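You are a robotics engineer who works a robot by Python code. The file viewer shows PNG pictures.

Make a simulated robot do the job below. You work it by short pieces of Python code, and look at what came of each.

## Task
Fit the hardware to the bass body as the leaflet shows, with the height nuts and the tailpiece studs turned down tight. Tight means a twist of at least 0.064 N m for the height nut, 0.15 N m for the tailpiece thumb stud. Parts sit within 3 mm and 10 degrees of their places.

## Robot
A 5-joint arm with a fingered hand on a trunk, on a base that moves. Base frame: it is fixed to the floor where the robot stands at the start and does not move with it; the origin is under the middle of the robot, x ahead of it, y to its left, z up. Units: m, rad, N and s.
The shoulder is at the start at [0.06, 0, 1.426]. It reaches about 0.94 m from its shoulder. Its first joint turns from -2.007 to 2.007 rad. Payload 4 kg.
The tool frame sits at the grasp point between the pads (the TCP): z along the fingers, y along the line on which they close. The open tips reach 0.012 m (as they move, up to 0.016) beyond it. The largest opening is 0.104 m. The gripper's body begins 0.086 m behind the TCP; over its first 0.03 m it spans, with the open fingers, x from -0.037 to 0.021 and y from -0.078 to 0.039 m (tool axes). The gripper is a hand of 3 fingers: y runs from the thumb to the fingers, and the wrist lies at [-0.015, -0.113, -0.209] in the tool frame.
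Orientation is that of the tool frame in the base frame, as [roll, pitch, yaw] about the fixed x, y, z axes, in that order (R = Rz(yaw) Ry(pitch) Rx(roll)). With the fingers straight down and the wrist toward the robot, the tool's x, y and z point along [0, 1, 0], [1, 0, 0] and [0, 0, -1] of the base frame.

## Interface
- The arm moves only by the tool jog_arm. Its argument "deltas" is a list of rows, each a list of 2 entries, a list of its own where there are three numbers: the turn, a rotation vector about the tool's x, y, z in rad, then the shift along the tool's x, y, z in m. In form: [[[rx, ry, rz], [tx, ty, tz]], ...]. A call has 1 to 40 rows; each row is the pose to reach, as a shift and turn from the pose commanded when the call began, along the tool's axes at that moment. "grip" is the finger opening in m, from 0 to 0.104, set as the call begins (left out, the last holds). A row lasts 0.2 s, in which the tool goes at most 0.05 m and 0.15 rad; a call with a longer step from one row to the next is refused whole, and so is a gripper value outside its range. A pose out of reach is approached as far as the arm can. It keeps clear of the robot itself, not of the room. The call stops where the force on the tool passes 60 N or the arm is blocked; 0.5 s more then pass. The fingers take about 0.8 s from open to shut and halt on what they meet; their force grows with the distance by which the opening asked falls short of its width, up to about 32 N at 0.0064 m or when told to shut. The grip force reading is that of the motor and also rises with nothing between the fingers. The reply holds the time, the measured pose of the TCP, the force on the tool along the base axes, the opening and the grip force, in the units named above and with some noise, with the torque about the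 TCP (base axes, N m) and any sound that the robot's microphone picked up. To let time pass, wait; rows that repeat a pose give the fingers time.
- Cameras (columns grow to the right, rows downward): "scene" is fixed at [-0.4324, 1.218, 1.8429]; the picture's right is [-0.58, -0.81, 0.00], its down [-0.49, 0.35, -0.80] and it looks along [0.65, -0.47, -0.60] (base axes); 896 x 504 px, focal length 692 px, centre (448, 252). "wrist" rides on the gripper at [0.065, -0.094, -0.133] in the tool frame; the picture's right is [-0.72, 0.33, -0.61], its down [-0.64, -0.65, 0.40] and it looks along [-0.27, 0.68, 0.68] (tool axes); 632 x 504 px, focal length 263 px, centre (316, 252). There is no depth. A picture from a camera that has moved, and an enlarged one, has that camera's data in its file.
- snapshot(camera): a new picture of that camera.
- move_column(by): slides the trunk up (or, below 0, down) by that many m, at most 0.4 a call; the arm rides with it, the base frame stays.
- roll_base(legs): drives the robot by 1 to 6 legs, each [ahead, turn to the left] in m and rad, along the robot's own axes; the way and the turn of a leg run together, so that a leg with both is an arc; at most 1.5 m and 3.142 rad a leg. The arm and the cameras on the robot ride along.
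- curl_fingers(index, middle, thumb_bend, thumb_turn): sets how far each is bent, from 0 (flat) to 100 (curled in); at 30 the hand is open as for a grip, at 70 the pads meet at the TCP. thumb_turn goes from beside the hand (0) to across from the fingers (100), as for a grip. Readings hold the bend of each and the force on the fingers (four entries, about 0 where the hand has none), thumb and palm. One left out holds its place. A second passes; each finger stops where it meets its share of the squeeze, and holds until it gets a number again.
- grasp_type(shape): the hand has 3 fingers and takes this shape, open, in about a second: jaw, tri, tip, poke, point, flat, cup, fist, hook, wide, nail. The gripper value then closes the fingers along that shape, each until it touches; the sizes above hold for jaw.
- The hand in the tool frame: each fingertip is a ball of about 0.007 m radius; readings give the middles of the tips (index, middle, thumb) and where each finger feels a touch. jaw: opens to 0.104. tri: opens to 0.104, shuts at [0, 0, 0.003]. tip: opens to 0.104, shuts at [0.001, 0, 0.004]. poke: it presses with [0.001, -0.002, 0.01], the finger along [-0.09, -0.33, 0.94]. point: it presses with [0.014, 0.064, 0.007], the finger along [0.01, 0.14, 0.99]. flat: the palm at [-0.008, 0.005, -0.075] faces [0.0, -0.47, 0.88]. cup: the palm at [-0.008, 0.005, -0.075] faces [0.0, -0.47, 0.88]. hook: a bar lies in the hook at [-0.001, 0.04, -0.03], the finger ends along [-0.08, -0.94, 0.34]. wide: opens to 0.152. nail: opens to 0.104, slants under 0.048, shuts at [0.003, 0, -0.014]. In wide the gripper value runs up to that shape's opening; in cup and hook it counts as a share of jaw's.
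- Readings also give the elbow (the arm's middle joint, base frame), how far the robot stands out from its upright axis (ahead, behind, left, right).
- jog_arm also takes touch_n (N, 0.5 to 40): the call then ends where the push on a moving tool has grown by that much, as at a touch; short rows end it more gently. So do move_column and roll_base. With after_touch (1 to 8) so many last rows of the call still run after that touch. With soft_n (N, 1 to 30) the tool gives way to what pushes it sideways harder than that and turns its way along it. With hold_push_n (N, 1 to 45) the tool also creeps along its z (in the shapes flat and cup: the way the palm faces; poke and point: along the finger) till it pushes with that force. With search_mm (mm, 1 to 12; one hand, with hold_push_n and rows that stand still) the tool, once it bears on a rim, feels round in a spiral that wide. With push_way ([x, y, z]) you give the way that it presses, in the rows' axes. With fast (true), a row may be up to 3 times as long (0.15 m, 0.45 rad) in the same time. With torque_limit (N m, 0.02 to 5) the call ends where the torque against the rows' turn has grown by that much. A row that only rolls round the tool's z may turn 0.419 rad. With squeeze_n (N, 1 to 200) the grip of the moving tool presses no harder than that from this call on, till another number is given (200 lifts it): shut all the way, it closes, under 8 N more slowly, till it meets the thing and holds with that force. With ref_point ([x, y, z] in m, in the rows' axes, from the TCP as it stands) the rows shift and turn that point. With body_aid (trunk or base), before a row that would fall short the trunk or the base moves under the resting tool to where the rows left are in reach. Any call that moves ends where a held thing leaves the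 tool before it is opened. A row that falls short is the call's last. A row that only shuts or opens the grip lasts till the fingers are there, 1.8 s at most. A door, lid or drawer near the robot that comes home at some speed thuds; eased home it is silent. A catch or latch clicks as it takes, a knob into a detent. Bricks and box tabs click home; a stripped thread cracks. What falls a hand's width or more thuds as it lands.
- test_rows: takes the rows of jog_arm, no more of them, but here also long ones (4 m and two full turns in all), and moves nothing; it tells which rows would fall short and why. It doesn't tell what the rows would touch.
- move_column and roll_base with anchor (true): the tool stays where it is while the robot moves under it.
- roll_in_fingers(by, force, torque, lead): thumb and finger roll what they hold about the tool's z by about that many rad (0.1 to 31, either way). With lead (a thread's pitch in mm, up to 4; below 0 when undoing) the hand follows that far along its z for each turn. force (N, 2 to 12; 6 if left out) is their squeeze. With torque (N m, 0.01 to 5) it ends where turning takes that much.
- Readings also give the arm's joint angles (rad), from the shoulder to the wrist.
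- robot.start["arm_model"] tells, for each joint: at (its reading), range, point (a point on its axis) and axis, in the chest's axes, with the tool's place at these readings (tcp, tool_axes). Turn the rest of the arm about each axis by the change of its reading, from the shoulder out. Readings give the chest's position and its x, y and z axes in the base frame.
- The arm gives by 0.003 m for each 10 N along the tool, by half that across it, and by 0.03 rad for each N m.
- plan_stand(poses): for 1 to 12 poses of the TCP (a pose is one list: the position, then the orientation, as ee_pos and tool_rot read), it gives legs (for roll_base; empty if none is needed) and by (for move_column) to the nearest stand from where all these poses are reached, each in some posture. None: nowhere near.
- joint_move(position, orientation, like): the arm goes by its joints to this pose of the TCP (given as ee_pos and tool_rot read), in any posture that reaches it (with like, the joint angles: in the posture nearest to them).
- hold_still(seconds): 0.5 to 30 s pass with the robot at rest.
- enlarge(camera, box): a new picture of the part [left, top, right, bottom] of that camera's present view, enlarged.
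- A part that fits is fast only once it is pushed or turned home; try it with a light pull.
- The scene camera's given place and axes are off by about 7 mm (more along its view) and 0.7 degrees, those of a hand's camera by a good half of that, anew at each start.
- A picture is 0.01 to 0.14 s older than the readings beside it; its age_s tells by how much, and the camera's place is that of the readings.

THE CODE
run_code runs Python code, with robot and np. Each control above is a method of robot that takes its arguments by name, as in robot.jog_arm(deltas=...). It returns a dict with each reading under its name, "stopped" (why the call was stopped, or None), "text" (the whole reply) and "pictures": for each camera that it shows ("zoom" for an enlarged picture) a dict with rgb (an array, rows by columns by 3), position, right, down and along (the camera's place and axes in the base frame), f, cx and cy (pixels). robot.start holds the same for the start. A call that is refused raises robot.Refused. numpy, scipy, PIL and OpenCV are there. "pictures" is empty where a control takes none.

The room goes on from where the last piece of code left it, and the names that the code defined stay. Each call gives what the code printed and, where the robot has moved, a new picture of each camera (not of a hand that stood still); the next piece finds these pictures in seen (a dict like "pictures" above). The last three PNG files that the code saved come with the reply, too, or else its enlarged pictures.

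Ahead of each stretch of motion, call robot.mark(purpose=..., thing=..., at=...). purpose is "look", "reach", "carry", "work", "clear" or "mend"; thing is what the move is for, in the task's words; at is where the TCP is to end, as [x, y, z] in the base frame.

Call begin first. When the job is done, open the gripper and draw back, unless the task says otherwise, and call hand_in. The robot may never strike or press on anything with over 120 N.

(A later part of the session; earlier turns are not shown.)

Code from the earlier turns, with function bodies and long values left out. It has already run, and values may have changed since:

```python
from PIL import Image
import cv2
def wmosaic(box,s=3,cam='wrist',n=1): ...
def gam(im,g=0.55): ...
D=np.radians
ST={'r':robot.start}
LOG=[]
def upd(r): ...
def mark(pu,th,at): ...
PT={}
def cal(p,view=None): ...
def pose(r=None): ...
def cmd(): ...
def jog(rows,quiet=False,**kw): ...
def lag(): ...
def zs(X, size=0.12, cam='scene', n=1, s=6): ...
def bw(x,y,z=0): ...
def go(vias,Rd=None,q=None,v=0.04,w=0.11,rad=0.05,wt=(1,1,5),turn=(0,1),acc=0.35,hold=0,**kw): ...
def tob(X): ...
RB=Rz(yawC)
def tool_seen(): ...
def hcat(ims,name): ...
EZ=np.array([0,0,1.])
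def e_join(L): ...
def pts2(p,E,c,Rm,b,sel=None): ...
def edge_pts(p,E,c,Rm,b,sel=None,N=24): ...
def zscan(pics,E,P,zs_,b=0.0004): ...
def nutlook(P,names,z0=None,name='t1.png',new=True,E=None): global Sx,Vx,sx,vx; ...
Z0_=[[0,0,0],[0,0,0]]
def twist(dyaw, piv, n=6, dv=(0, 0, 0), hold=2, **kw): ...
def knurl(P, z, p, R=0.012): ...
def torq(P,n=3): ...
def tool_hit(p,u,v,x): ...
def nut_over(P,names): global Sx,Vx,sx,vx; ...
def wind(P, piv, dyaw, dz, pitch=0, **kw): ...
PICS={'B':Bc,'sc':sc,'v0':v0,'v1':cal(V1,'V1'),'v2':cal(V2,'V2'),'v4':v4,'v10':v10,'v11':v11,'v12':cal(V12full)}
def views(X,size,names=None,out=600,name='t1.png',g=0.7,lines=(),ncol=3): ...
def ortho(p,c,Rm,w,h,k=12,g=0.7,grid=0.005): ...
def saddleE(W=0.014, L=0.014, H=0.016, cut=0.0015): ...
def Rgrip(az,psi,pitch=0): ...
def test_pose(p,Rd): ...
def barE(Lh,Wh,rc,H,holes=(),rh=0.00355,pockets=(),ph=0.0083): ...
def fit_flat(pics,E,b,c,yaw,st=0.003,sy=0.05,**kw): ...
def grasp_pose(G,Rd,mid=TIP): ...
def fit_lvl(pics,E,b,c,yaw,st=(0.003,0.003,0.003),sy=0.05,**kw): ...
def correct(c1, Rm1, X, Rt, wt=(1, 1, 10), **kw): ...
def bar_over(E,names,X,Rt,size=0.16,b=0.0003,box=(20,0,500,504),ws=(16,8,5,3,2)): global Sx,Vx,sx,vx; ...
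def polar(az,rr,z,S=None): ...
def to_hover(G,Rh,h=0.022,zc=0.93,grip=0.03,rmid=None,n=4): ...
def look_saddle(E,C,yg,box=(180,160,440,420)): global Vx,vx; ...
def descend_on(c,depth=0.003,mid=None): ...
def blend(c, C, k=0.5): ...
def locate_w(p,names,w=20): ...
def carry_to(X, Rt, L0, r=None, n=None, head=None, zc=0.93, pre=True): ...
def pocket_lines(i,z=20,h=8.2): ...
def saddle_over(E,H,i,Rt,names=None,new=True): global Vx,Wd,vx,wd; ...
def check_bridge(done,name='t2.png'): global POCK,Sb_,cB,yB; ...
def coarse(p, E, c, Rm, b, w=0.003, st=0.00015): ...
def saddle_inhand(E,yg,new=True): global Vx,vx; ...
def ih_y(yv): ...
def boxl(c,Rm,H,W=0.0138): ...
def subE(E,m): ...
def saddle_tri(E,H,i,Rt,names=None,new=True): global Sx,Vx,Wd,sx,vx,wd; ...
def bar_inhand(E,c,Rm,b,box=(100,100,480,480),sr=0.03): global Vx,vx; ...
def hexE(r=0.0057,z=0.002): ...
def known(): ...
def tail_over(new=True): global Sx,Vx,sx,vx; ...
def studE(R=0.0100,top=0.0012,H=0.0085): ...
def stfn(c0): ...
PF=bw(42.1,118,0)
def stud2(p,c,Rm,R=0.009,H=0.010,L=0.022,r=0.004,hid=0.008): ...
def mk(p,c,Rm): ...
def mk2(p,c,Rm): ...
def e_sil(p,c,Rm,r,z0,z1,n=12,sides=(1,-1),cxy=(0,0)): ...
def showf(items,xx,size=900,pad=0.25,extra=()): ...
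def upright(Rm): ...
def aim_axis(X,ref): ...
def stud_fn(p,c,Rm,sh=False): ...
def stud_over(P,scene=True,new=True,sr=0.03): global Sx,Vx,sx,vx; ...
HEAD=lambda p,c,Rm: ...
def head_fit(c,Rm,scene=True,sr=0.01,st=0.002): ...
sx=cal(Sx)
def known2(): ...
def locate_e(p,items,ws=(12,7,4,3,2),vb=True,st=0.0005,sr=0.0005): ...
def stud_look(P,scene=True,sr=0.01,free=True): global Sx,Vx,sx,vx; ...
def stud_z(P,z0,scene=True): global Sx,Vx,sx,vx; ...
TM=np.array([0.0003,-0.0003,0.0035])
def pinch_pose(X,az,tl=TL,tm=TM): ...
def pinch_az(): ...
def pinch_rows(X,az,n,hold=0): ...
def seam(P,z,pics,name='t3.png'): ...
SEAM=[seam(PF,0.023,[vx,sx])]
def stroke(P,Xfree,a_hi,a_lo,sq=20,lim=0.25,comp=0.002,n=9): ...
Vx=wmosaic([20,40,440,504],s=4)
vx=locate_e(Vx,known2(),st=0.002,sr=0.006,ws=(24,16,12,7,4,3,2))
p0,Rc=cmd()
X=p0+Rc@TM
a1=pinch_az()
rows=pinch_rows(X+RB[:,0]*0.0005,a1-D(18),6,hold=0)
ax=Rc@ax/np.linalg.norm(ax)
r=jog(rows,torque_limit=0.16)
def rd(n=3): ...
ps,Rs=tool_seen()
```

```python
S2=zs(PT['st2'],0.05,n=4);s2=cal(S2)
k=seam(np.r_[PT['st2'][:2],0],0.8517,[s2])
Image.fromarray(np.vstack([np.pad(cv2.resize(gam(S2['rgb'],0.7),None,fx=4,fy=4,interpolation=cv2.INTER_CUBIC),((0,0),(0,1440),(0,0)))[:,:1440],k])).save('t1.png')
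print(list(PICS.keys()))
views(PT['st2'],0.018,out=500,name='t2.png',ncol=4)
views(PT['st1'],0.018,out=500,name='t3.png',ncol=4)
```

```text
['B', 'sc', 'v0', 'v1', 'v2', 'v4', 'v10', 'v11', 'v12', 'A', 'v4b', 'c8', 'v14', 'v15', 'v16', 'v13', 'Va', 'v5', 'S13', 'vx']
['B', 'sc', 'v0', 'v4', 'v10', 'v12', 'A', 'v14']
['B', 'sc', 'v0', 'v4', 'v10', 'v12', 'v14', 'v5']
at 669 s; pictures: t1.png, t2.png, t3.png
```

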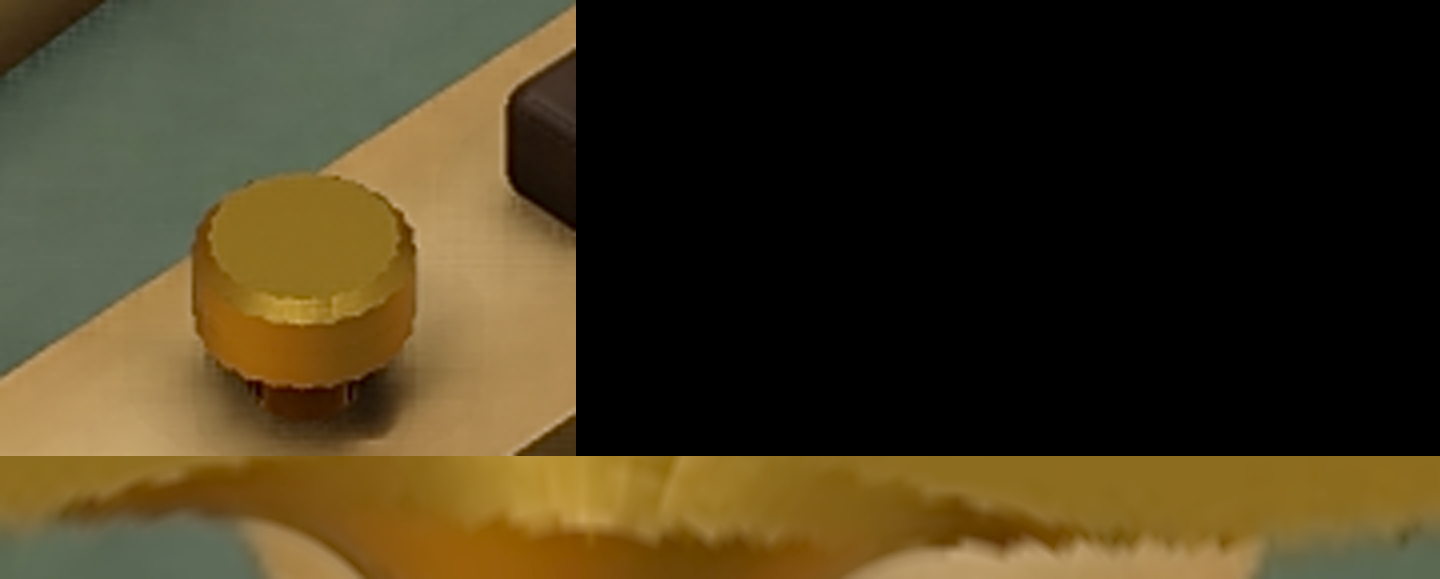

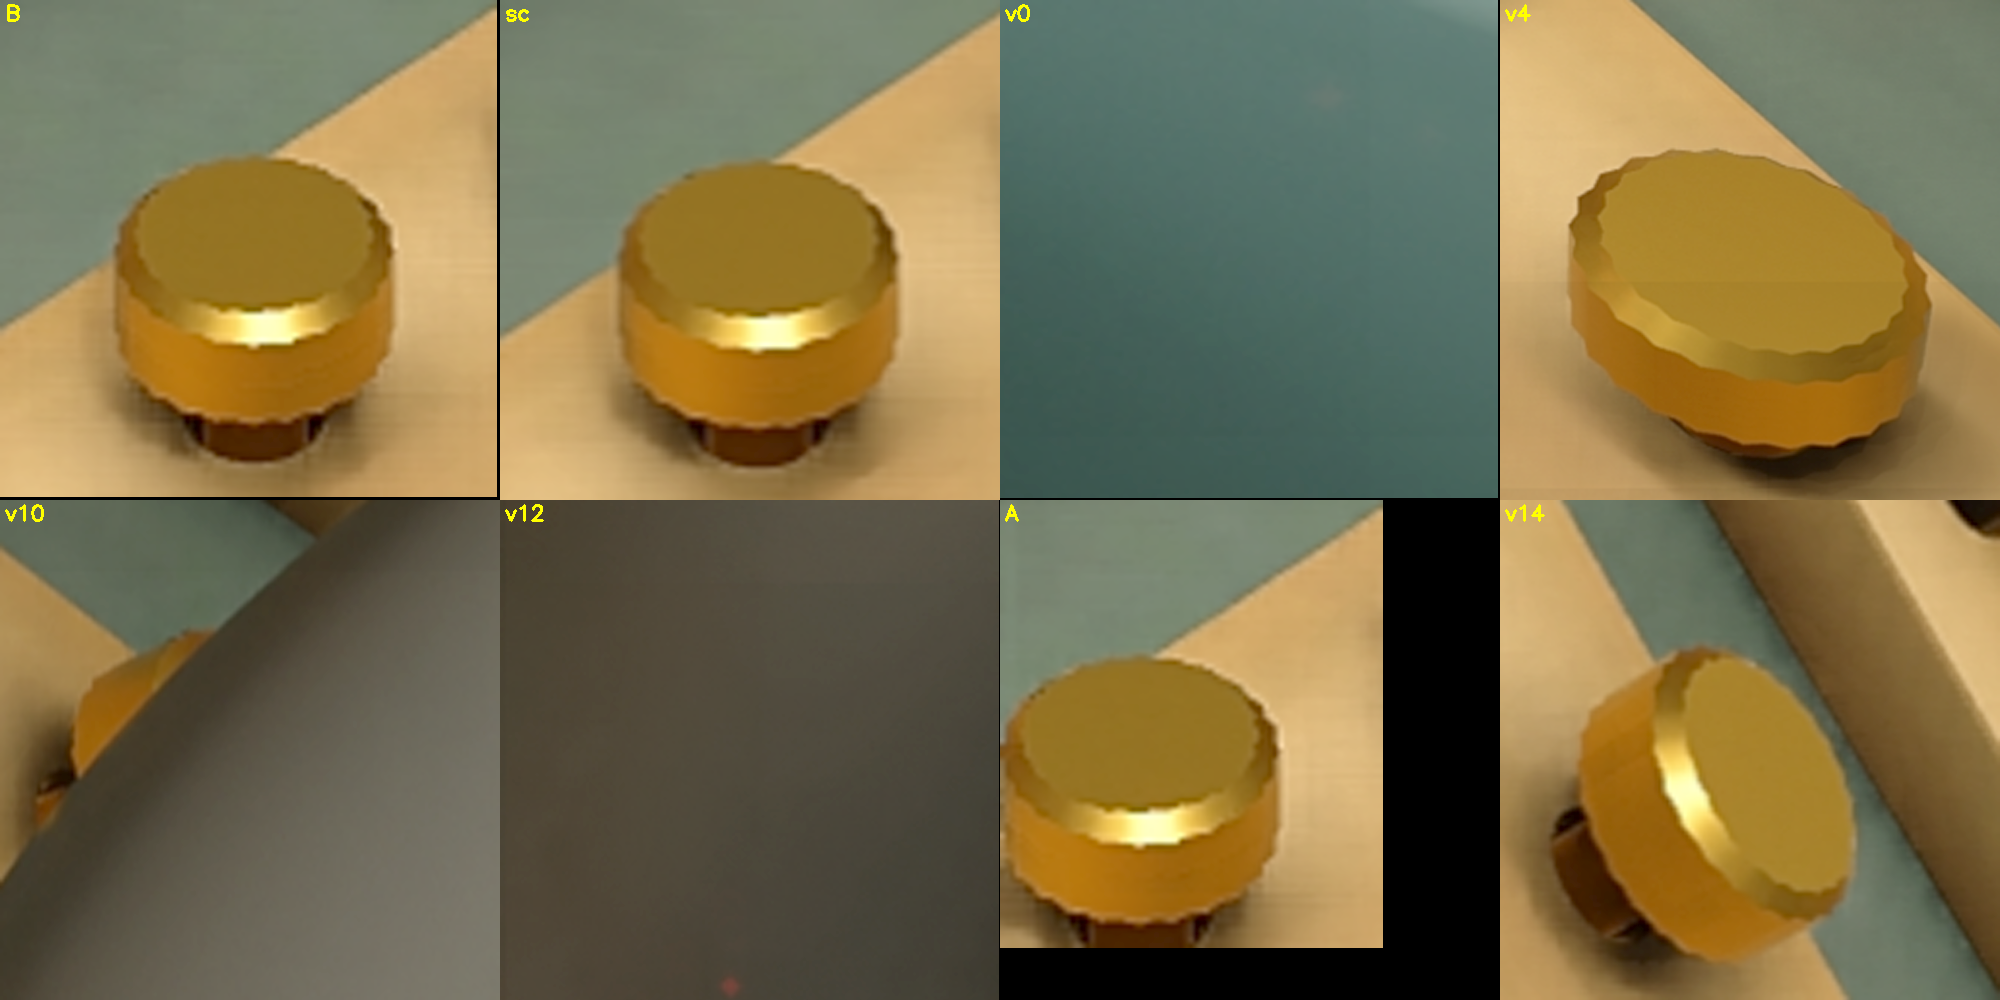

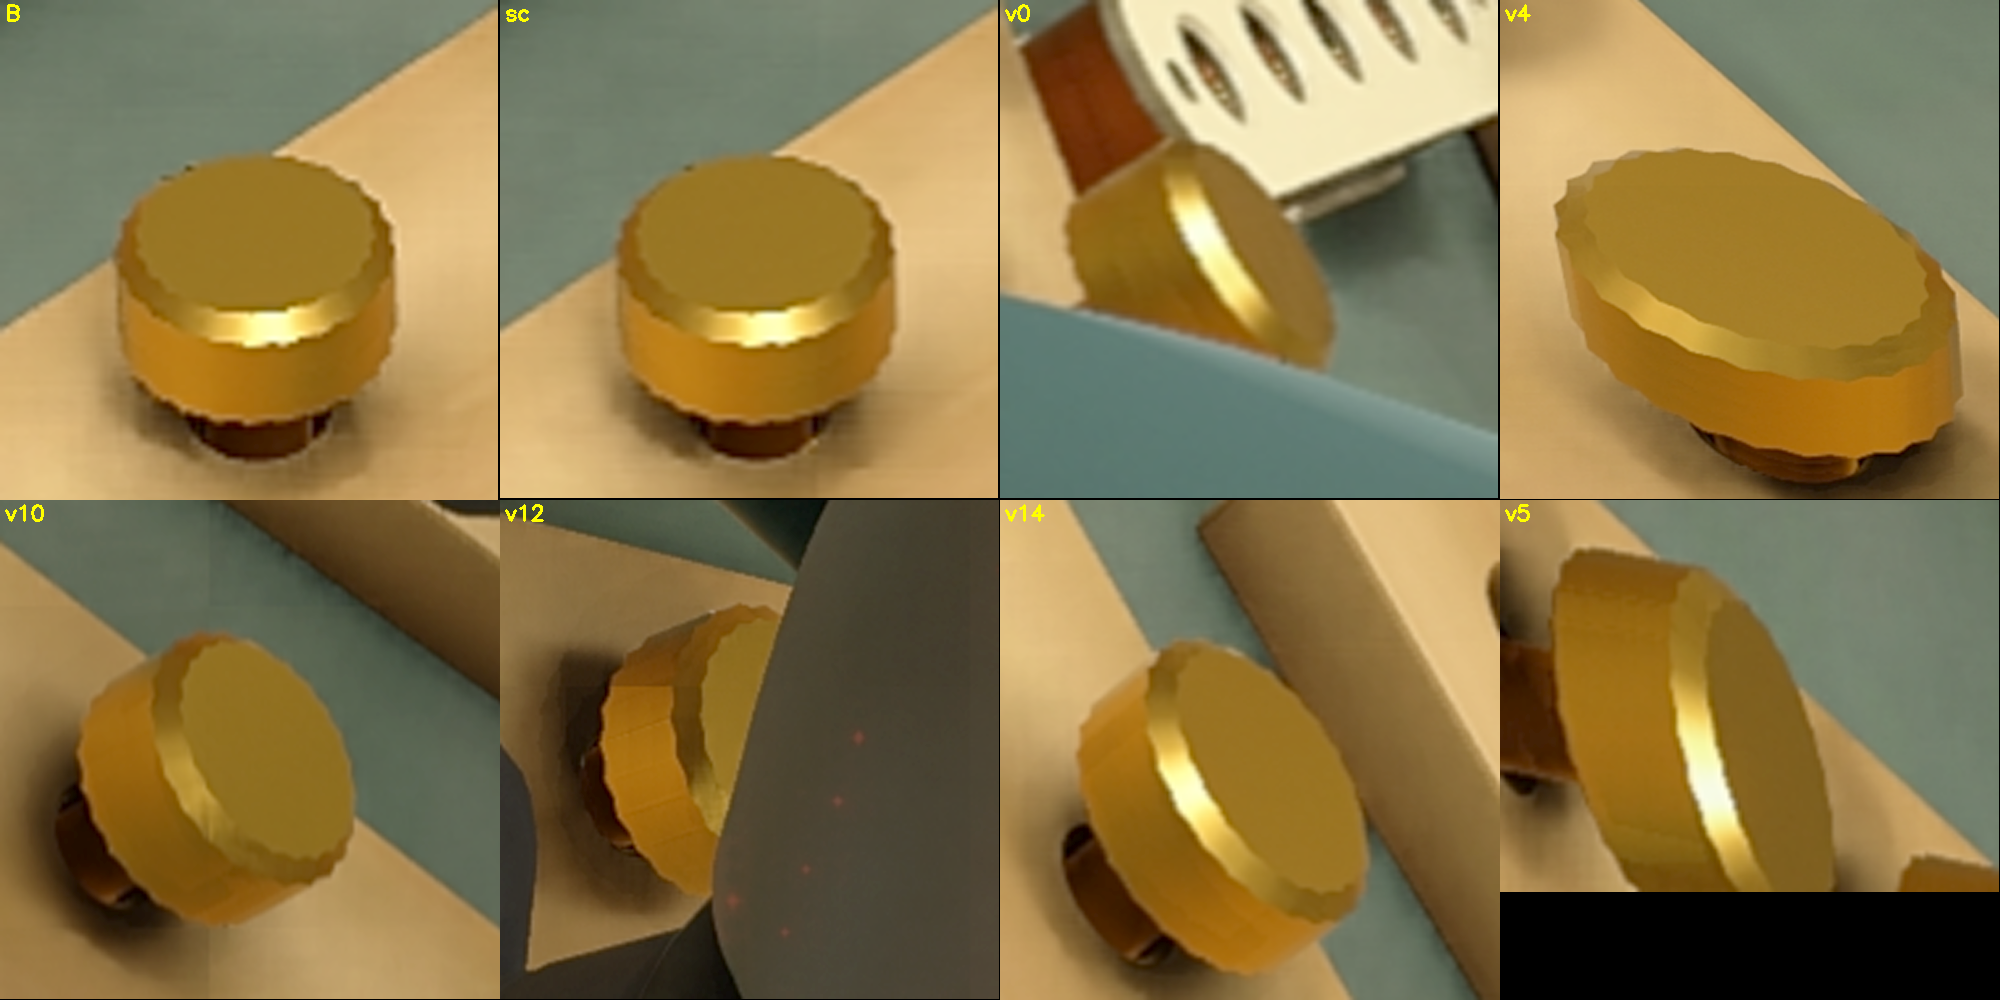

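```python
p0,Rc=cmd();X=p0+Rc@TM;a1=pinch_az()
r=jog(pinch_rows(X,a1-D(9),4,hold=0),torque_limit=0.12);print(r['fingertips'])
rd(3)
z=stud_z(PF,0.023);ps,Rs=tool_seen();print([tob(ps+Rs@np.array(t)) for t in ST['r']['fingertips']])
SEAM.append(seam(PF,0.023,[vx,sx]));Image.fromarray(np.vstack([SEAM[-2][:123],SEAM[-1][:123],SEAM[-2][123:],SEAM[-1][123:]])).save('t3.png')
```

```text
t 670.7 p [0.3755 1.1727 0.888 ] yawY 74.50 z [-0.026   0.0751] F [5.8, -3.2, 0.5] T [0.03, -0.08, 0.19] gap 0.0119 gf 29.9 ff [26.6, 0.1, 0.0, 0.1, 30.8, 0.0] | touch: [[0.0014, 0.0074, 0.0035], -, [0.0002, -0.0111, 0.0028]]
[[0.0009, 0.012, 0.0035], [-0.0096, -0.0016, -0.0591], [-0.0007, -0.0157, 0.0022]]
[6.22, -3.2, 0.21] [0.01, -0.06, 0.12] [26.9, 0.0, 0.0, 0.0, 30.7, 0.1] 0.0119 [0.0009, 0.012, 0.0035] [-0.0007, -0.0157, 0.0022]
[7.77, -3.74, 0.59] [-0.01, -0.08, 0.18] [26.9, 0.0, 0.0, 0.0, 30.6, 0.0] 0.0118 [0.0009, 0.012, 0.0035] [-0.0007, -0.0157, 0.0022]
[7.87, -3.26, 0.15] [-0.02, -0.07, 0.18] [26.8, 0.0, 0.0, 0.1, 30.6, 0.1] 0.0118 [0.0009, 0.012, 0.0035] [-0.0007, -0.0157, 0.0022]
  locate [ 1.04  0.24  0.65 -5.17 -2.25  0.88] n 142 inl 126 med 0.27
top z mm [23.  22.9] ball mid [ 44.464  117.2109  19.4049] axis in tool [ 2.7 -0.5  4.2]
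edge fit n 67 inl 58 med 0.46 sd [0.3  0.31 0.47 2.   1.99 0.31 0.25]
seen: top [ 41.9848 118.0718  23.1643] tip [ 41.9848 118.0737  -7.8357] [-0.14  0.1 ]
[array([ 49.8375, 127.9173,  20.3522]), array([ 52.7668, 106.3731,  81.5178]), array([ 37.634 , 102.969 ,  19.9133])]
at 672 s; pictures: scene, wrist, t1.png, t3.png
```

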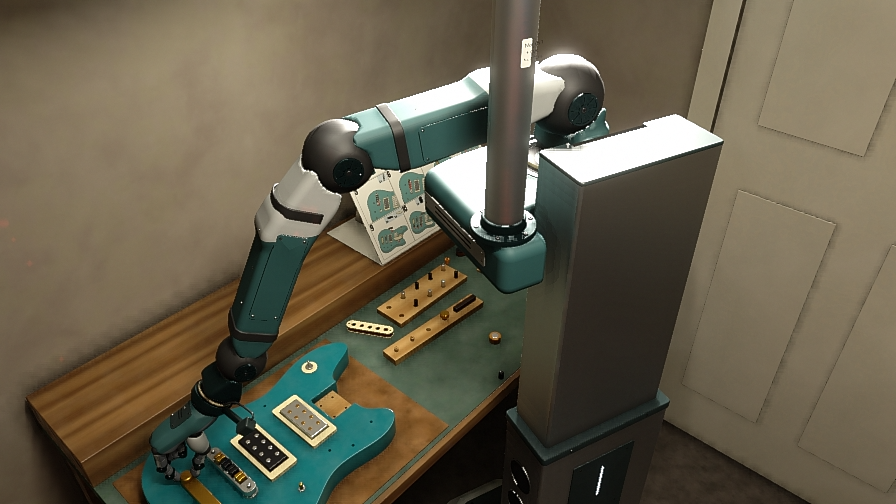

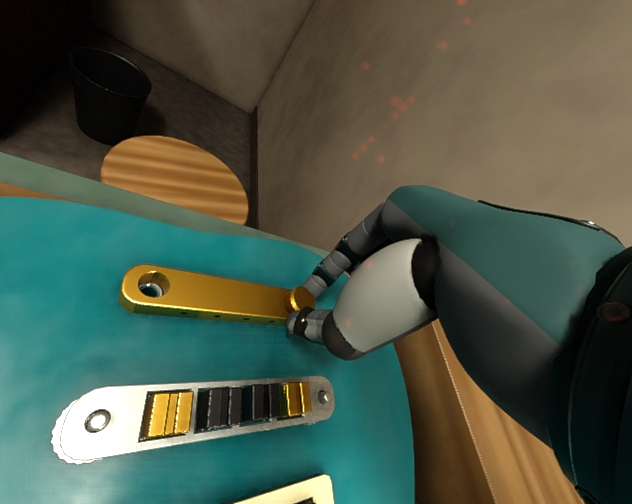

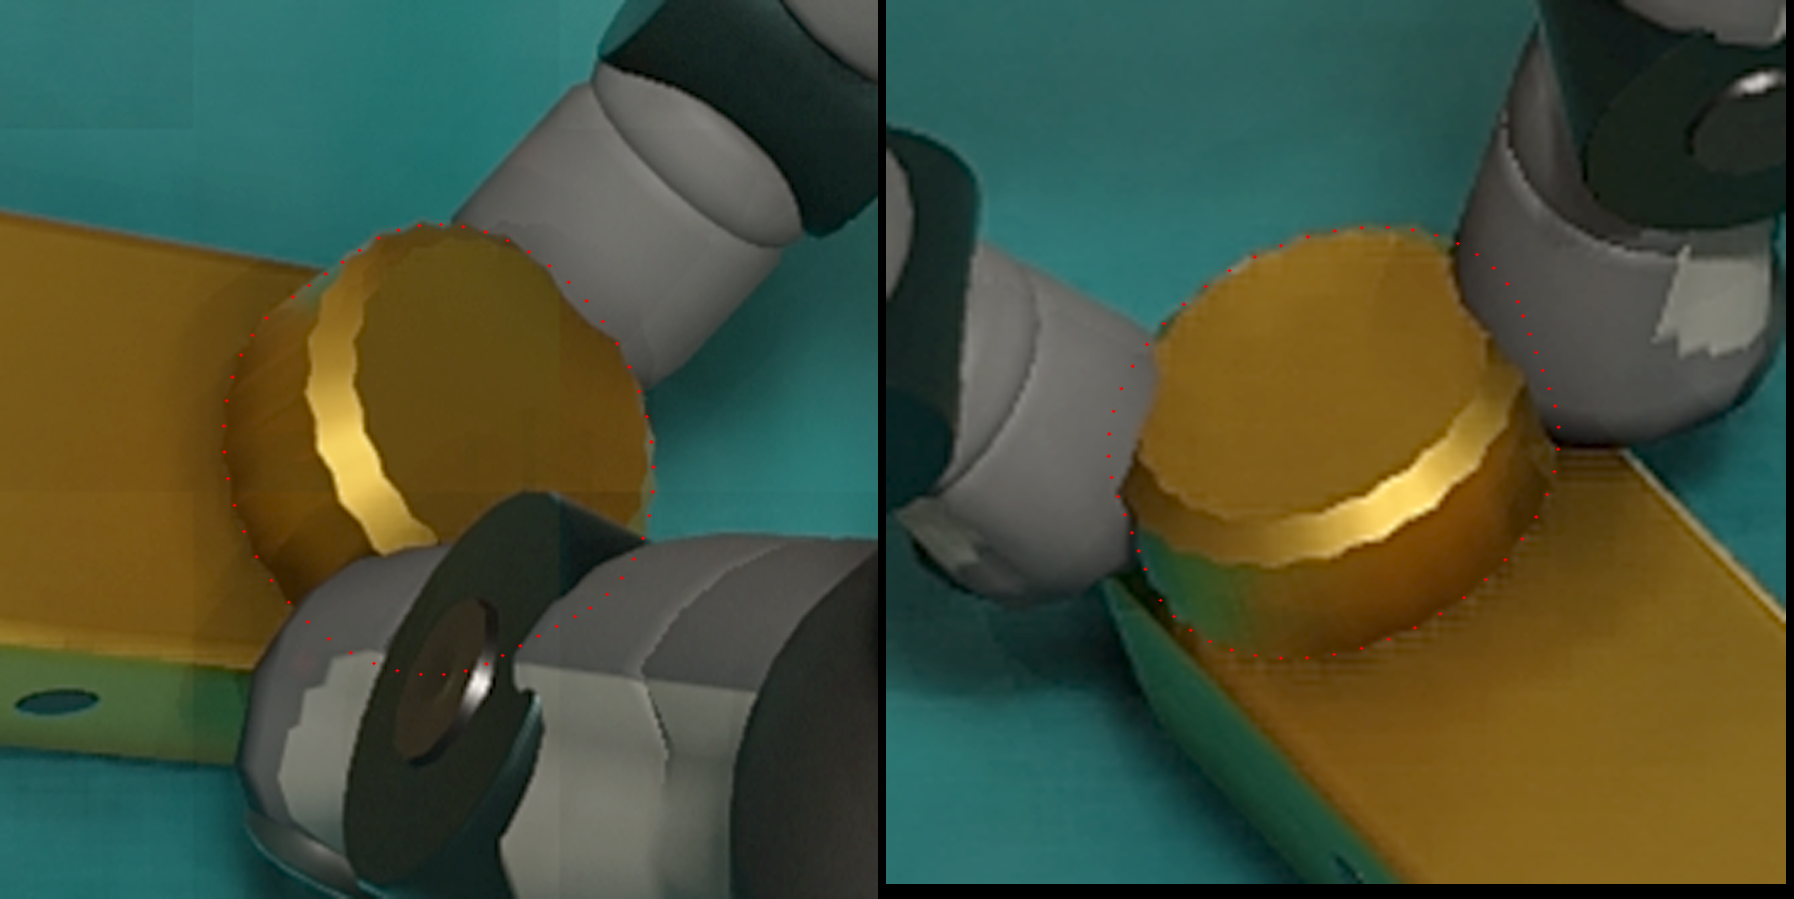

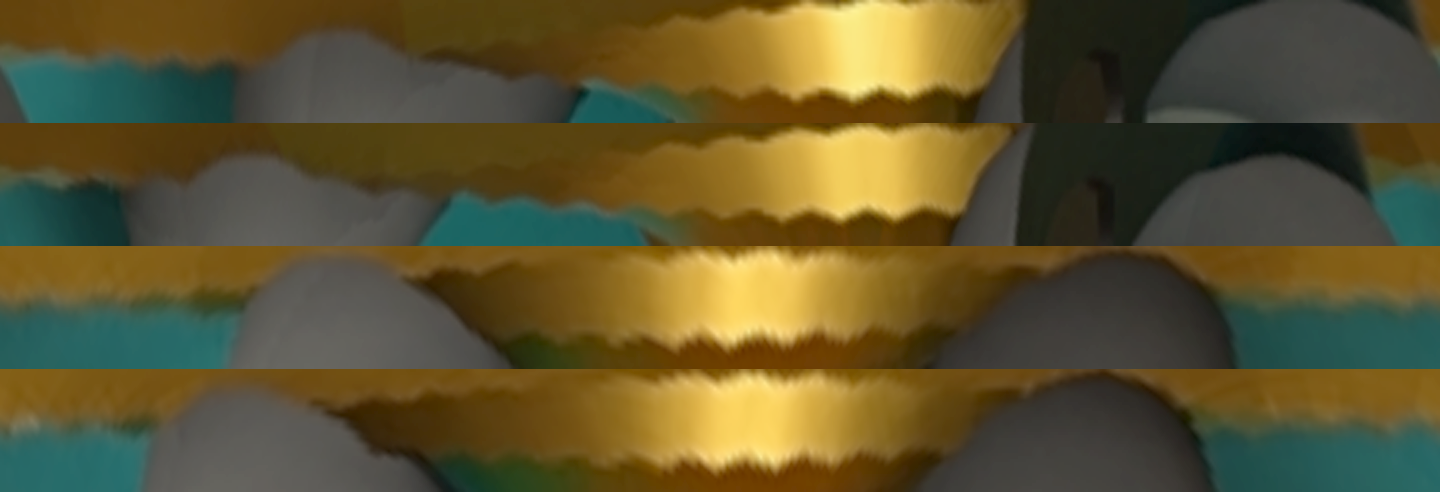

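```python
p0,Rc=cmd();X=p0+Rc@TM;a1=pinch_az()
r=jog([Z0_]*2+pinch_rows(X+EZ*0.0004,a1-D(6),3,hold=0),grip=0,squeeze_n=200);print(r['fingertips'])
rd(5)
z=stud_z(PF,0.023);ps,Rs=tool_seen();print([tob(ps+Rs@np.array(t)) for t in ST['r']['fingertips']])
print([l for l in ST['r']['text'].split('\n') if 'touch' in l])
SEAM.append(seam(PF,0.023,[vx,sx]));Image.fromarray(np.vstack([s[:123] for s in SEAM]+[s[123:] for s in SEAM])).save('t3.png')
```

```text
t 673.5 p [0.3754 1.1725 0.8881] yawY 68.37 z [-0.0915  0.111 ] F [8.1, -4.8, -0.2] T [-0.01, -0.06, 0.27] gap 0.0118 gf 32.2 ff [28.7, 0.0, 0.0, 0.0, 34.0, 0.0] | touch: [[0.0011, 0.0075, 0.0029], -, [0.0, -0.011, 0.003]]
[[0.0009, 0.012, 0.0035], [-0.0096, -0.0016, -0.0591], [-0.0025, -0.0147, 0.0022]]
[8.43, -4.87, 0.27] [-0.09, -0.04, 0.2] [28.7, 0.0, 0.0, 0.0, 33.9, 0.0] 0.0118 [0.0009, 0.012, 0.0035] [-0.0013, -0.0161, 0.0028]
[8.62, -5.36, -0.18] [-0.01, -0.06, 0.23] [28.6, 0.1, 0.1, 0.0, 33.9, 0.1] 0.0118 [0.0009, 0.012, 0.0035] [-0.0013, -0.0161, 0.0028]
[11.21, -8.79, 6.65] [-0.17, -0.05, 0.04] [26.3, 0.0, 0.0, 0.0, 51.6, 0.0] 0.0056 [0.0017, 0.005, 0.0017] [0.0029, -0.0068, 0.0005]
[3.01, -7.62, 7.9] [-0.15, -0.03, 0.01] [25.2, 0.1, 0.1, 0.0, 49.9, 0.1] 0.0057 [0.0015, 0.0043, 0.002] [0.0029, -0.0068, 0.0005]
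[1.7, -6.84, 7.65] [-0.12, -0.03, 0.07] [25.0, 0.1, 0.1, 0.0, 49.7, 0.0] 0.0057 [0.0015, 0.0043, 0.002] [0.0029, -0.0068, 0.0005]
  locate [ 0.41  0.53 -0.44 -2.51 -3.8  -9.18] n 84 inl 76 med 0.24
top z mm [22.2 28.1] ball mid [ 46.4291 113.1109  25.5501] axis in tool [ 5.7  0.9 11.8]
edge fit n 67 inl 61 med 0.45 sd [0.32 0.42 0.7  2.   2.   0.38 0.42]
seen: top [ 40.7739 118.6446  22.0819] tip [ 40.7741 118.6471  -8.9181] [-0.95  0.25]
[array([ 48.1057, 117.0526,  27.6647]), array([57.1515, 98.2097, 86.4384]), array([ 40.5068, 108.756 ,  28.5836])]
['touch: [[0.0028, 0.0066, 0.0086], -, [0.0032, -0.0077, 0.0074]]']
at 676 s; hardest force stop 80 N; pictures: scene, wrist, t1.png, t3.png
```

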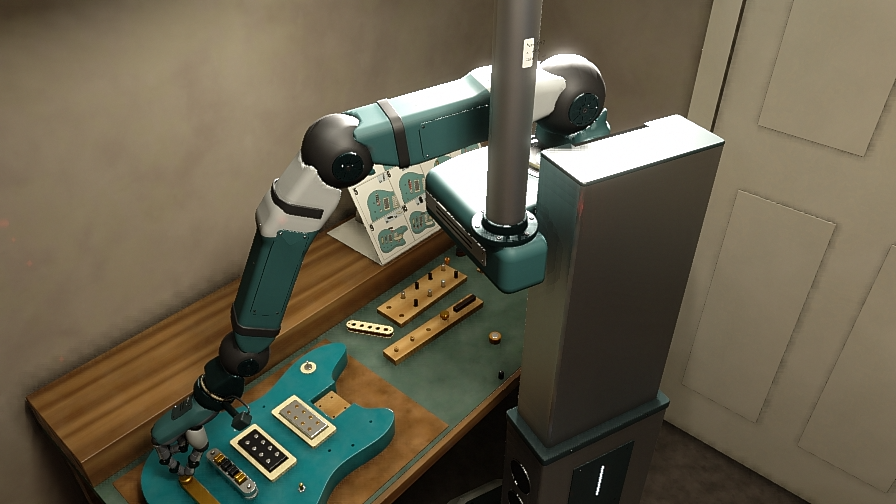

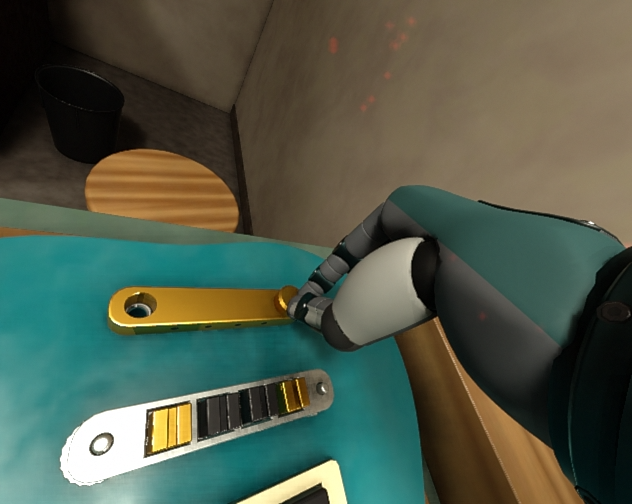

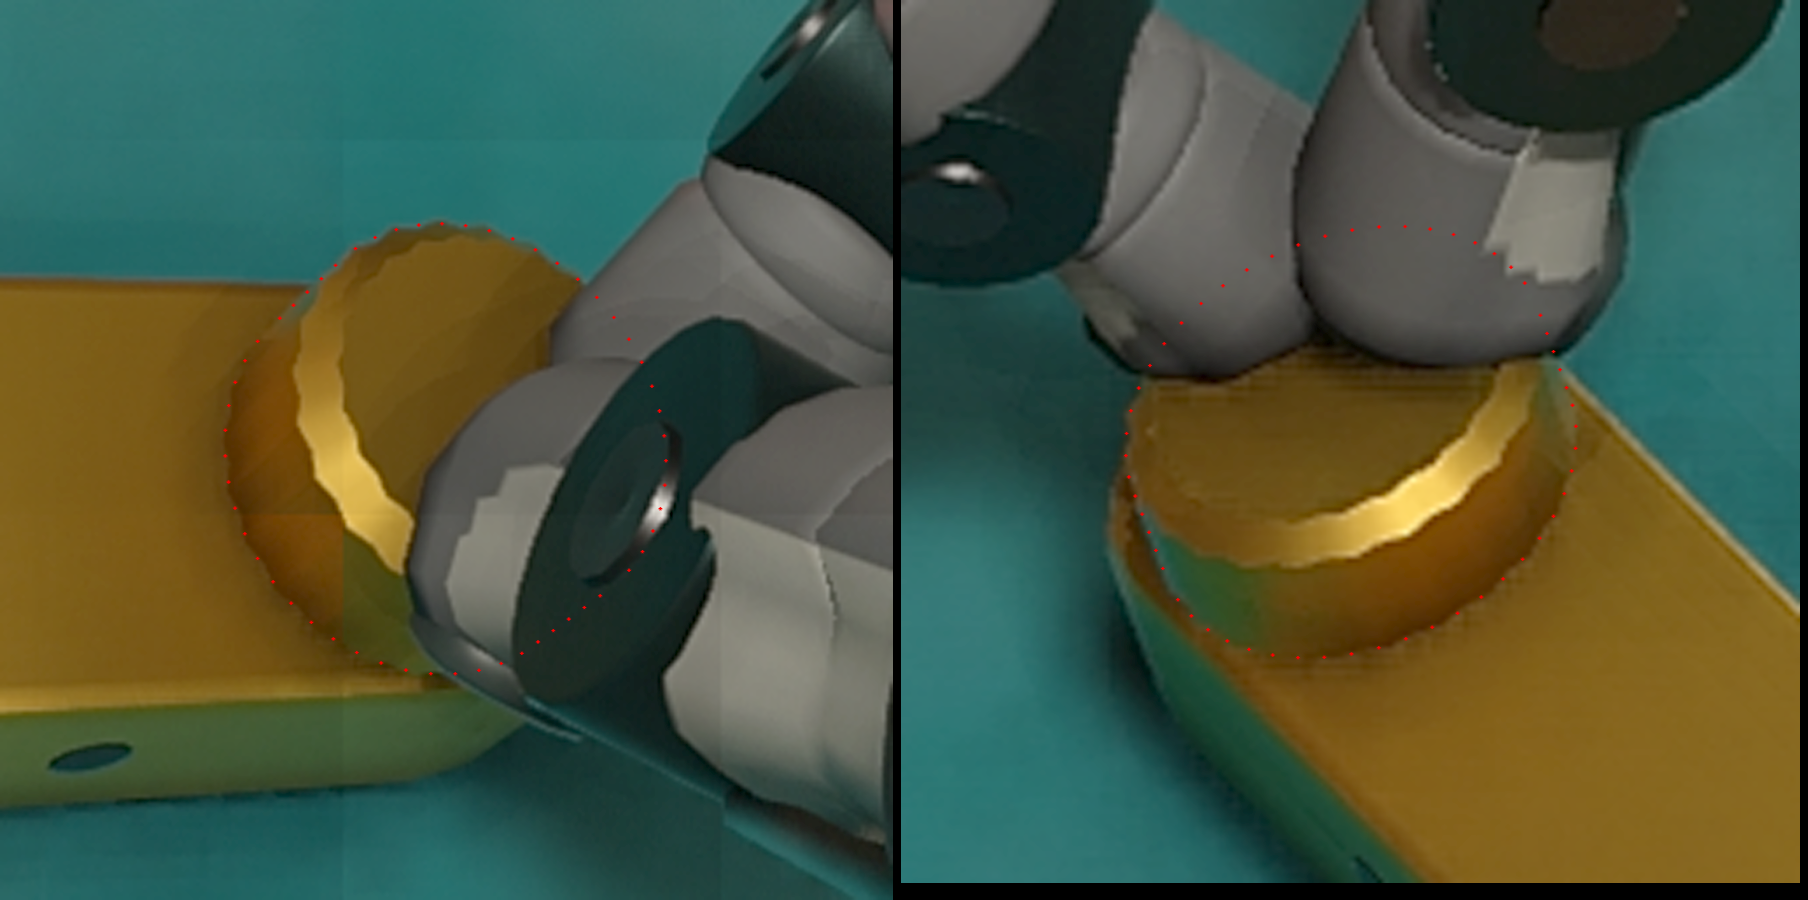

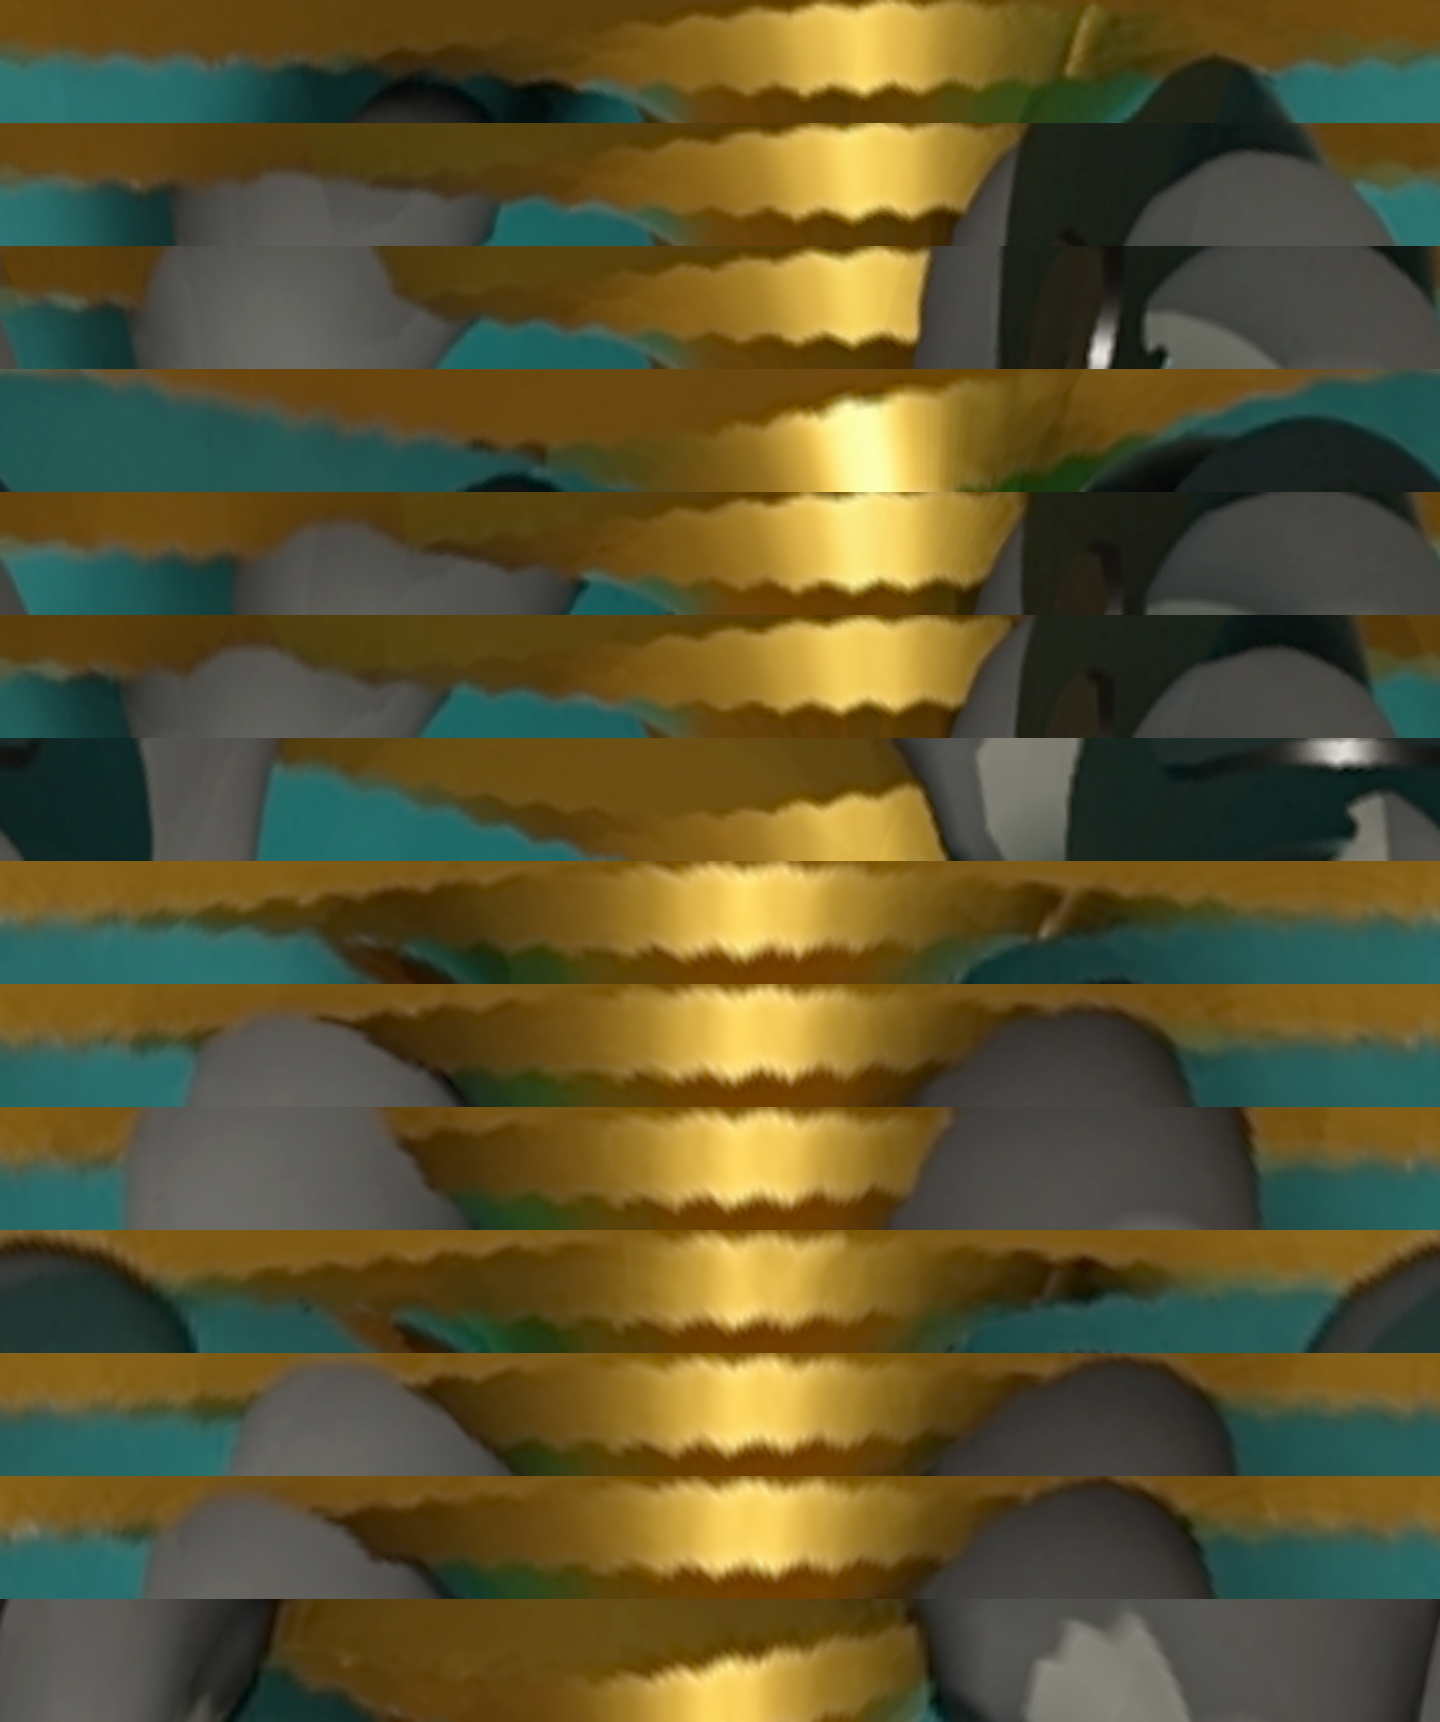

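```python
for L in LOG[-6:]:
    print([l for l in L['text'].split('\n') if not l.startswith(('t:','ee_pos','tool_rot','contact_force','torque:','finger_gap','grip_force','shape','bend','finger forces','fingertips:','joint angles','elbow','trunk travel','robot x','stands out','chest ','joints allow','touch','mean'))],L['ee_pos'],L['robot x, y, heading'] if 'robot x, y, heading' in L else '')
p0,Rc=cmd();print('cmd',tob(p0),'pose',tob(pose()[0]))
p1=np.r_[p0[:2],0.94]
mark('clear','tailpiece thumb stud',p1)
go([p0+[0,0,0.015],p1],q=(0,0),grip=0.032,squeeze_n=200,turn=(0.3,1),v=0.02)
Vx=wmosaic([0,60,460,504],s=4);Sx=zs(bw(20,60,10),0.26,n=1)
vx=locate_e(Vx,known2(),st=0.002,sr=0.006,ws=(24,16,12,7,4,3,2));sx=cal(Sx)
def overlay(p,items,name=None,g=0.7):
    im=gam(p['rgb'],g).copy()
    for it in items:
        for u,v in edge_pts(p,*it)[0]:
            if 0<u<im.shape[1] and 0<v<im.shape[0]: cv2.circle(im,(int((u-.5)*16),int((v-.5)*16)),20,(255,0,0),-1,cv2.LINE_AA,4)
    if name: hcat([im],name)
    return im
IT=known2()+[(studE(0.0101,0.0012,0.009),PF+EZ*0.023,np.eye(3),0.0004)]
overlay(vx,IT,'t1.png');overlay(sx,IT,'t2.png')
```

```text
[] [0.3754, 1.1725, 0.8881] [0.1919, 0.5395, -0.115]
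[] [0.3754, 1.1725, 0.8881] [0.1919, 0.5395, -0.115]
[] [0.3754, 1.1725, 0.8881] [0.1919, 0.5395, -0.115]
['stops so far: 1, the hardest at 80 N', 'stopped: the force on the tool passed its limit at 80 N (the readings are from after the stop); the commanded pose is now the measured one'] [0.3798, 1.1708, 0.8935] [0.1918, 0.5395, -0.115]
['stops so far: 1, the hardest at 80 N'] [0.3798, 1.1708, 0.8935] [0.1918, 0.5395, -0.115]
['stops so far: 1, the hardest at 80 N'] [0.3798, 1.1708, 0.8935] [0.1919, 0.5395, -0.115]
cmd [ 47.1495 117.4908  25.6583] pose [ 45.4456 113.4155  29.4967]
t 677.7 p [0.3793 1.1724 0.939 ] yawY 77.30 z [-0.0018  0.001 ] F [0.1, -0.5, -0.4] T [0.01, 0.02, 0.02] gap 0.0319 gf 0.0 ff [0.0, 0.0, 0.0, 0.0, 0.1, 0.0] | stops so far: 1, the hardest at 80 N
  locate [-1.29 -1.06  0.68 -2.75 -8.18 -8.99] n 196 inl 179 med 0.34
at 678 s; pictures: scene, wrist, t1.png, t2.png
```

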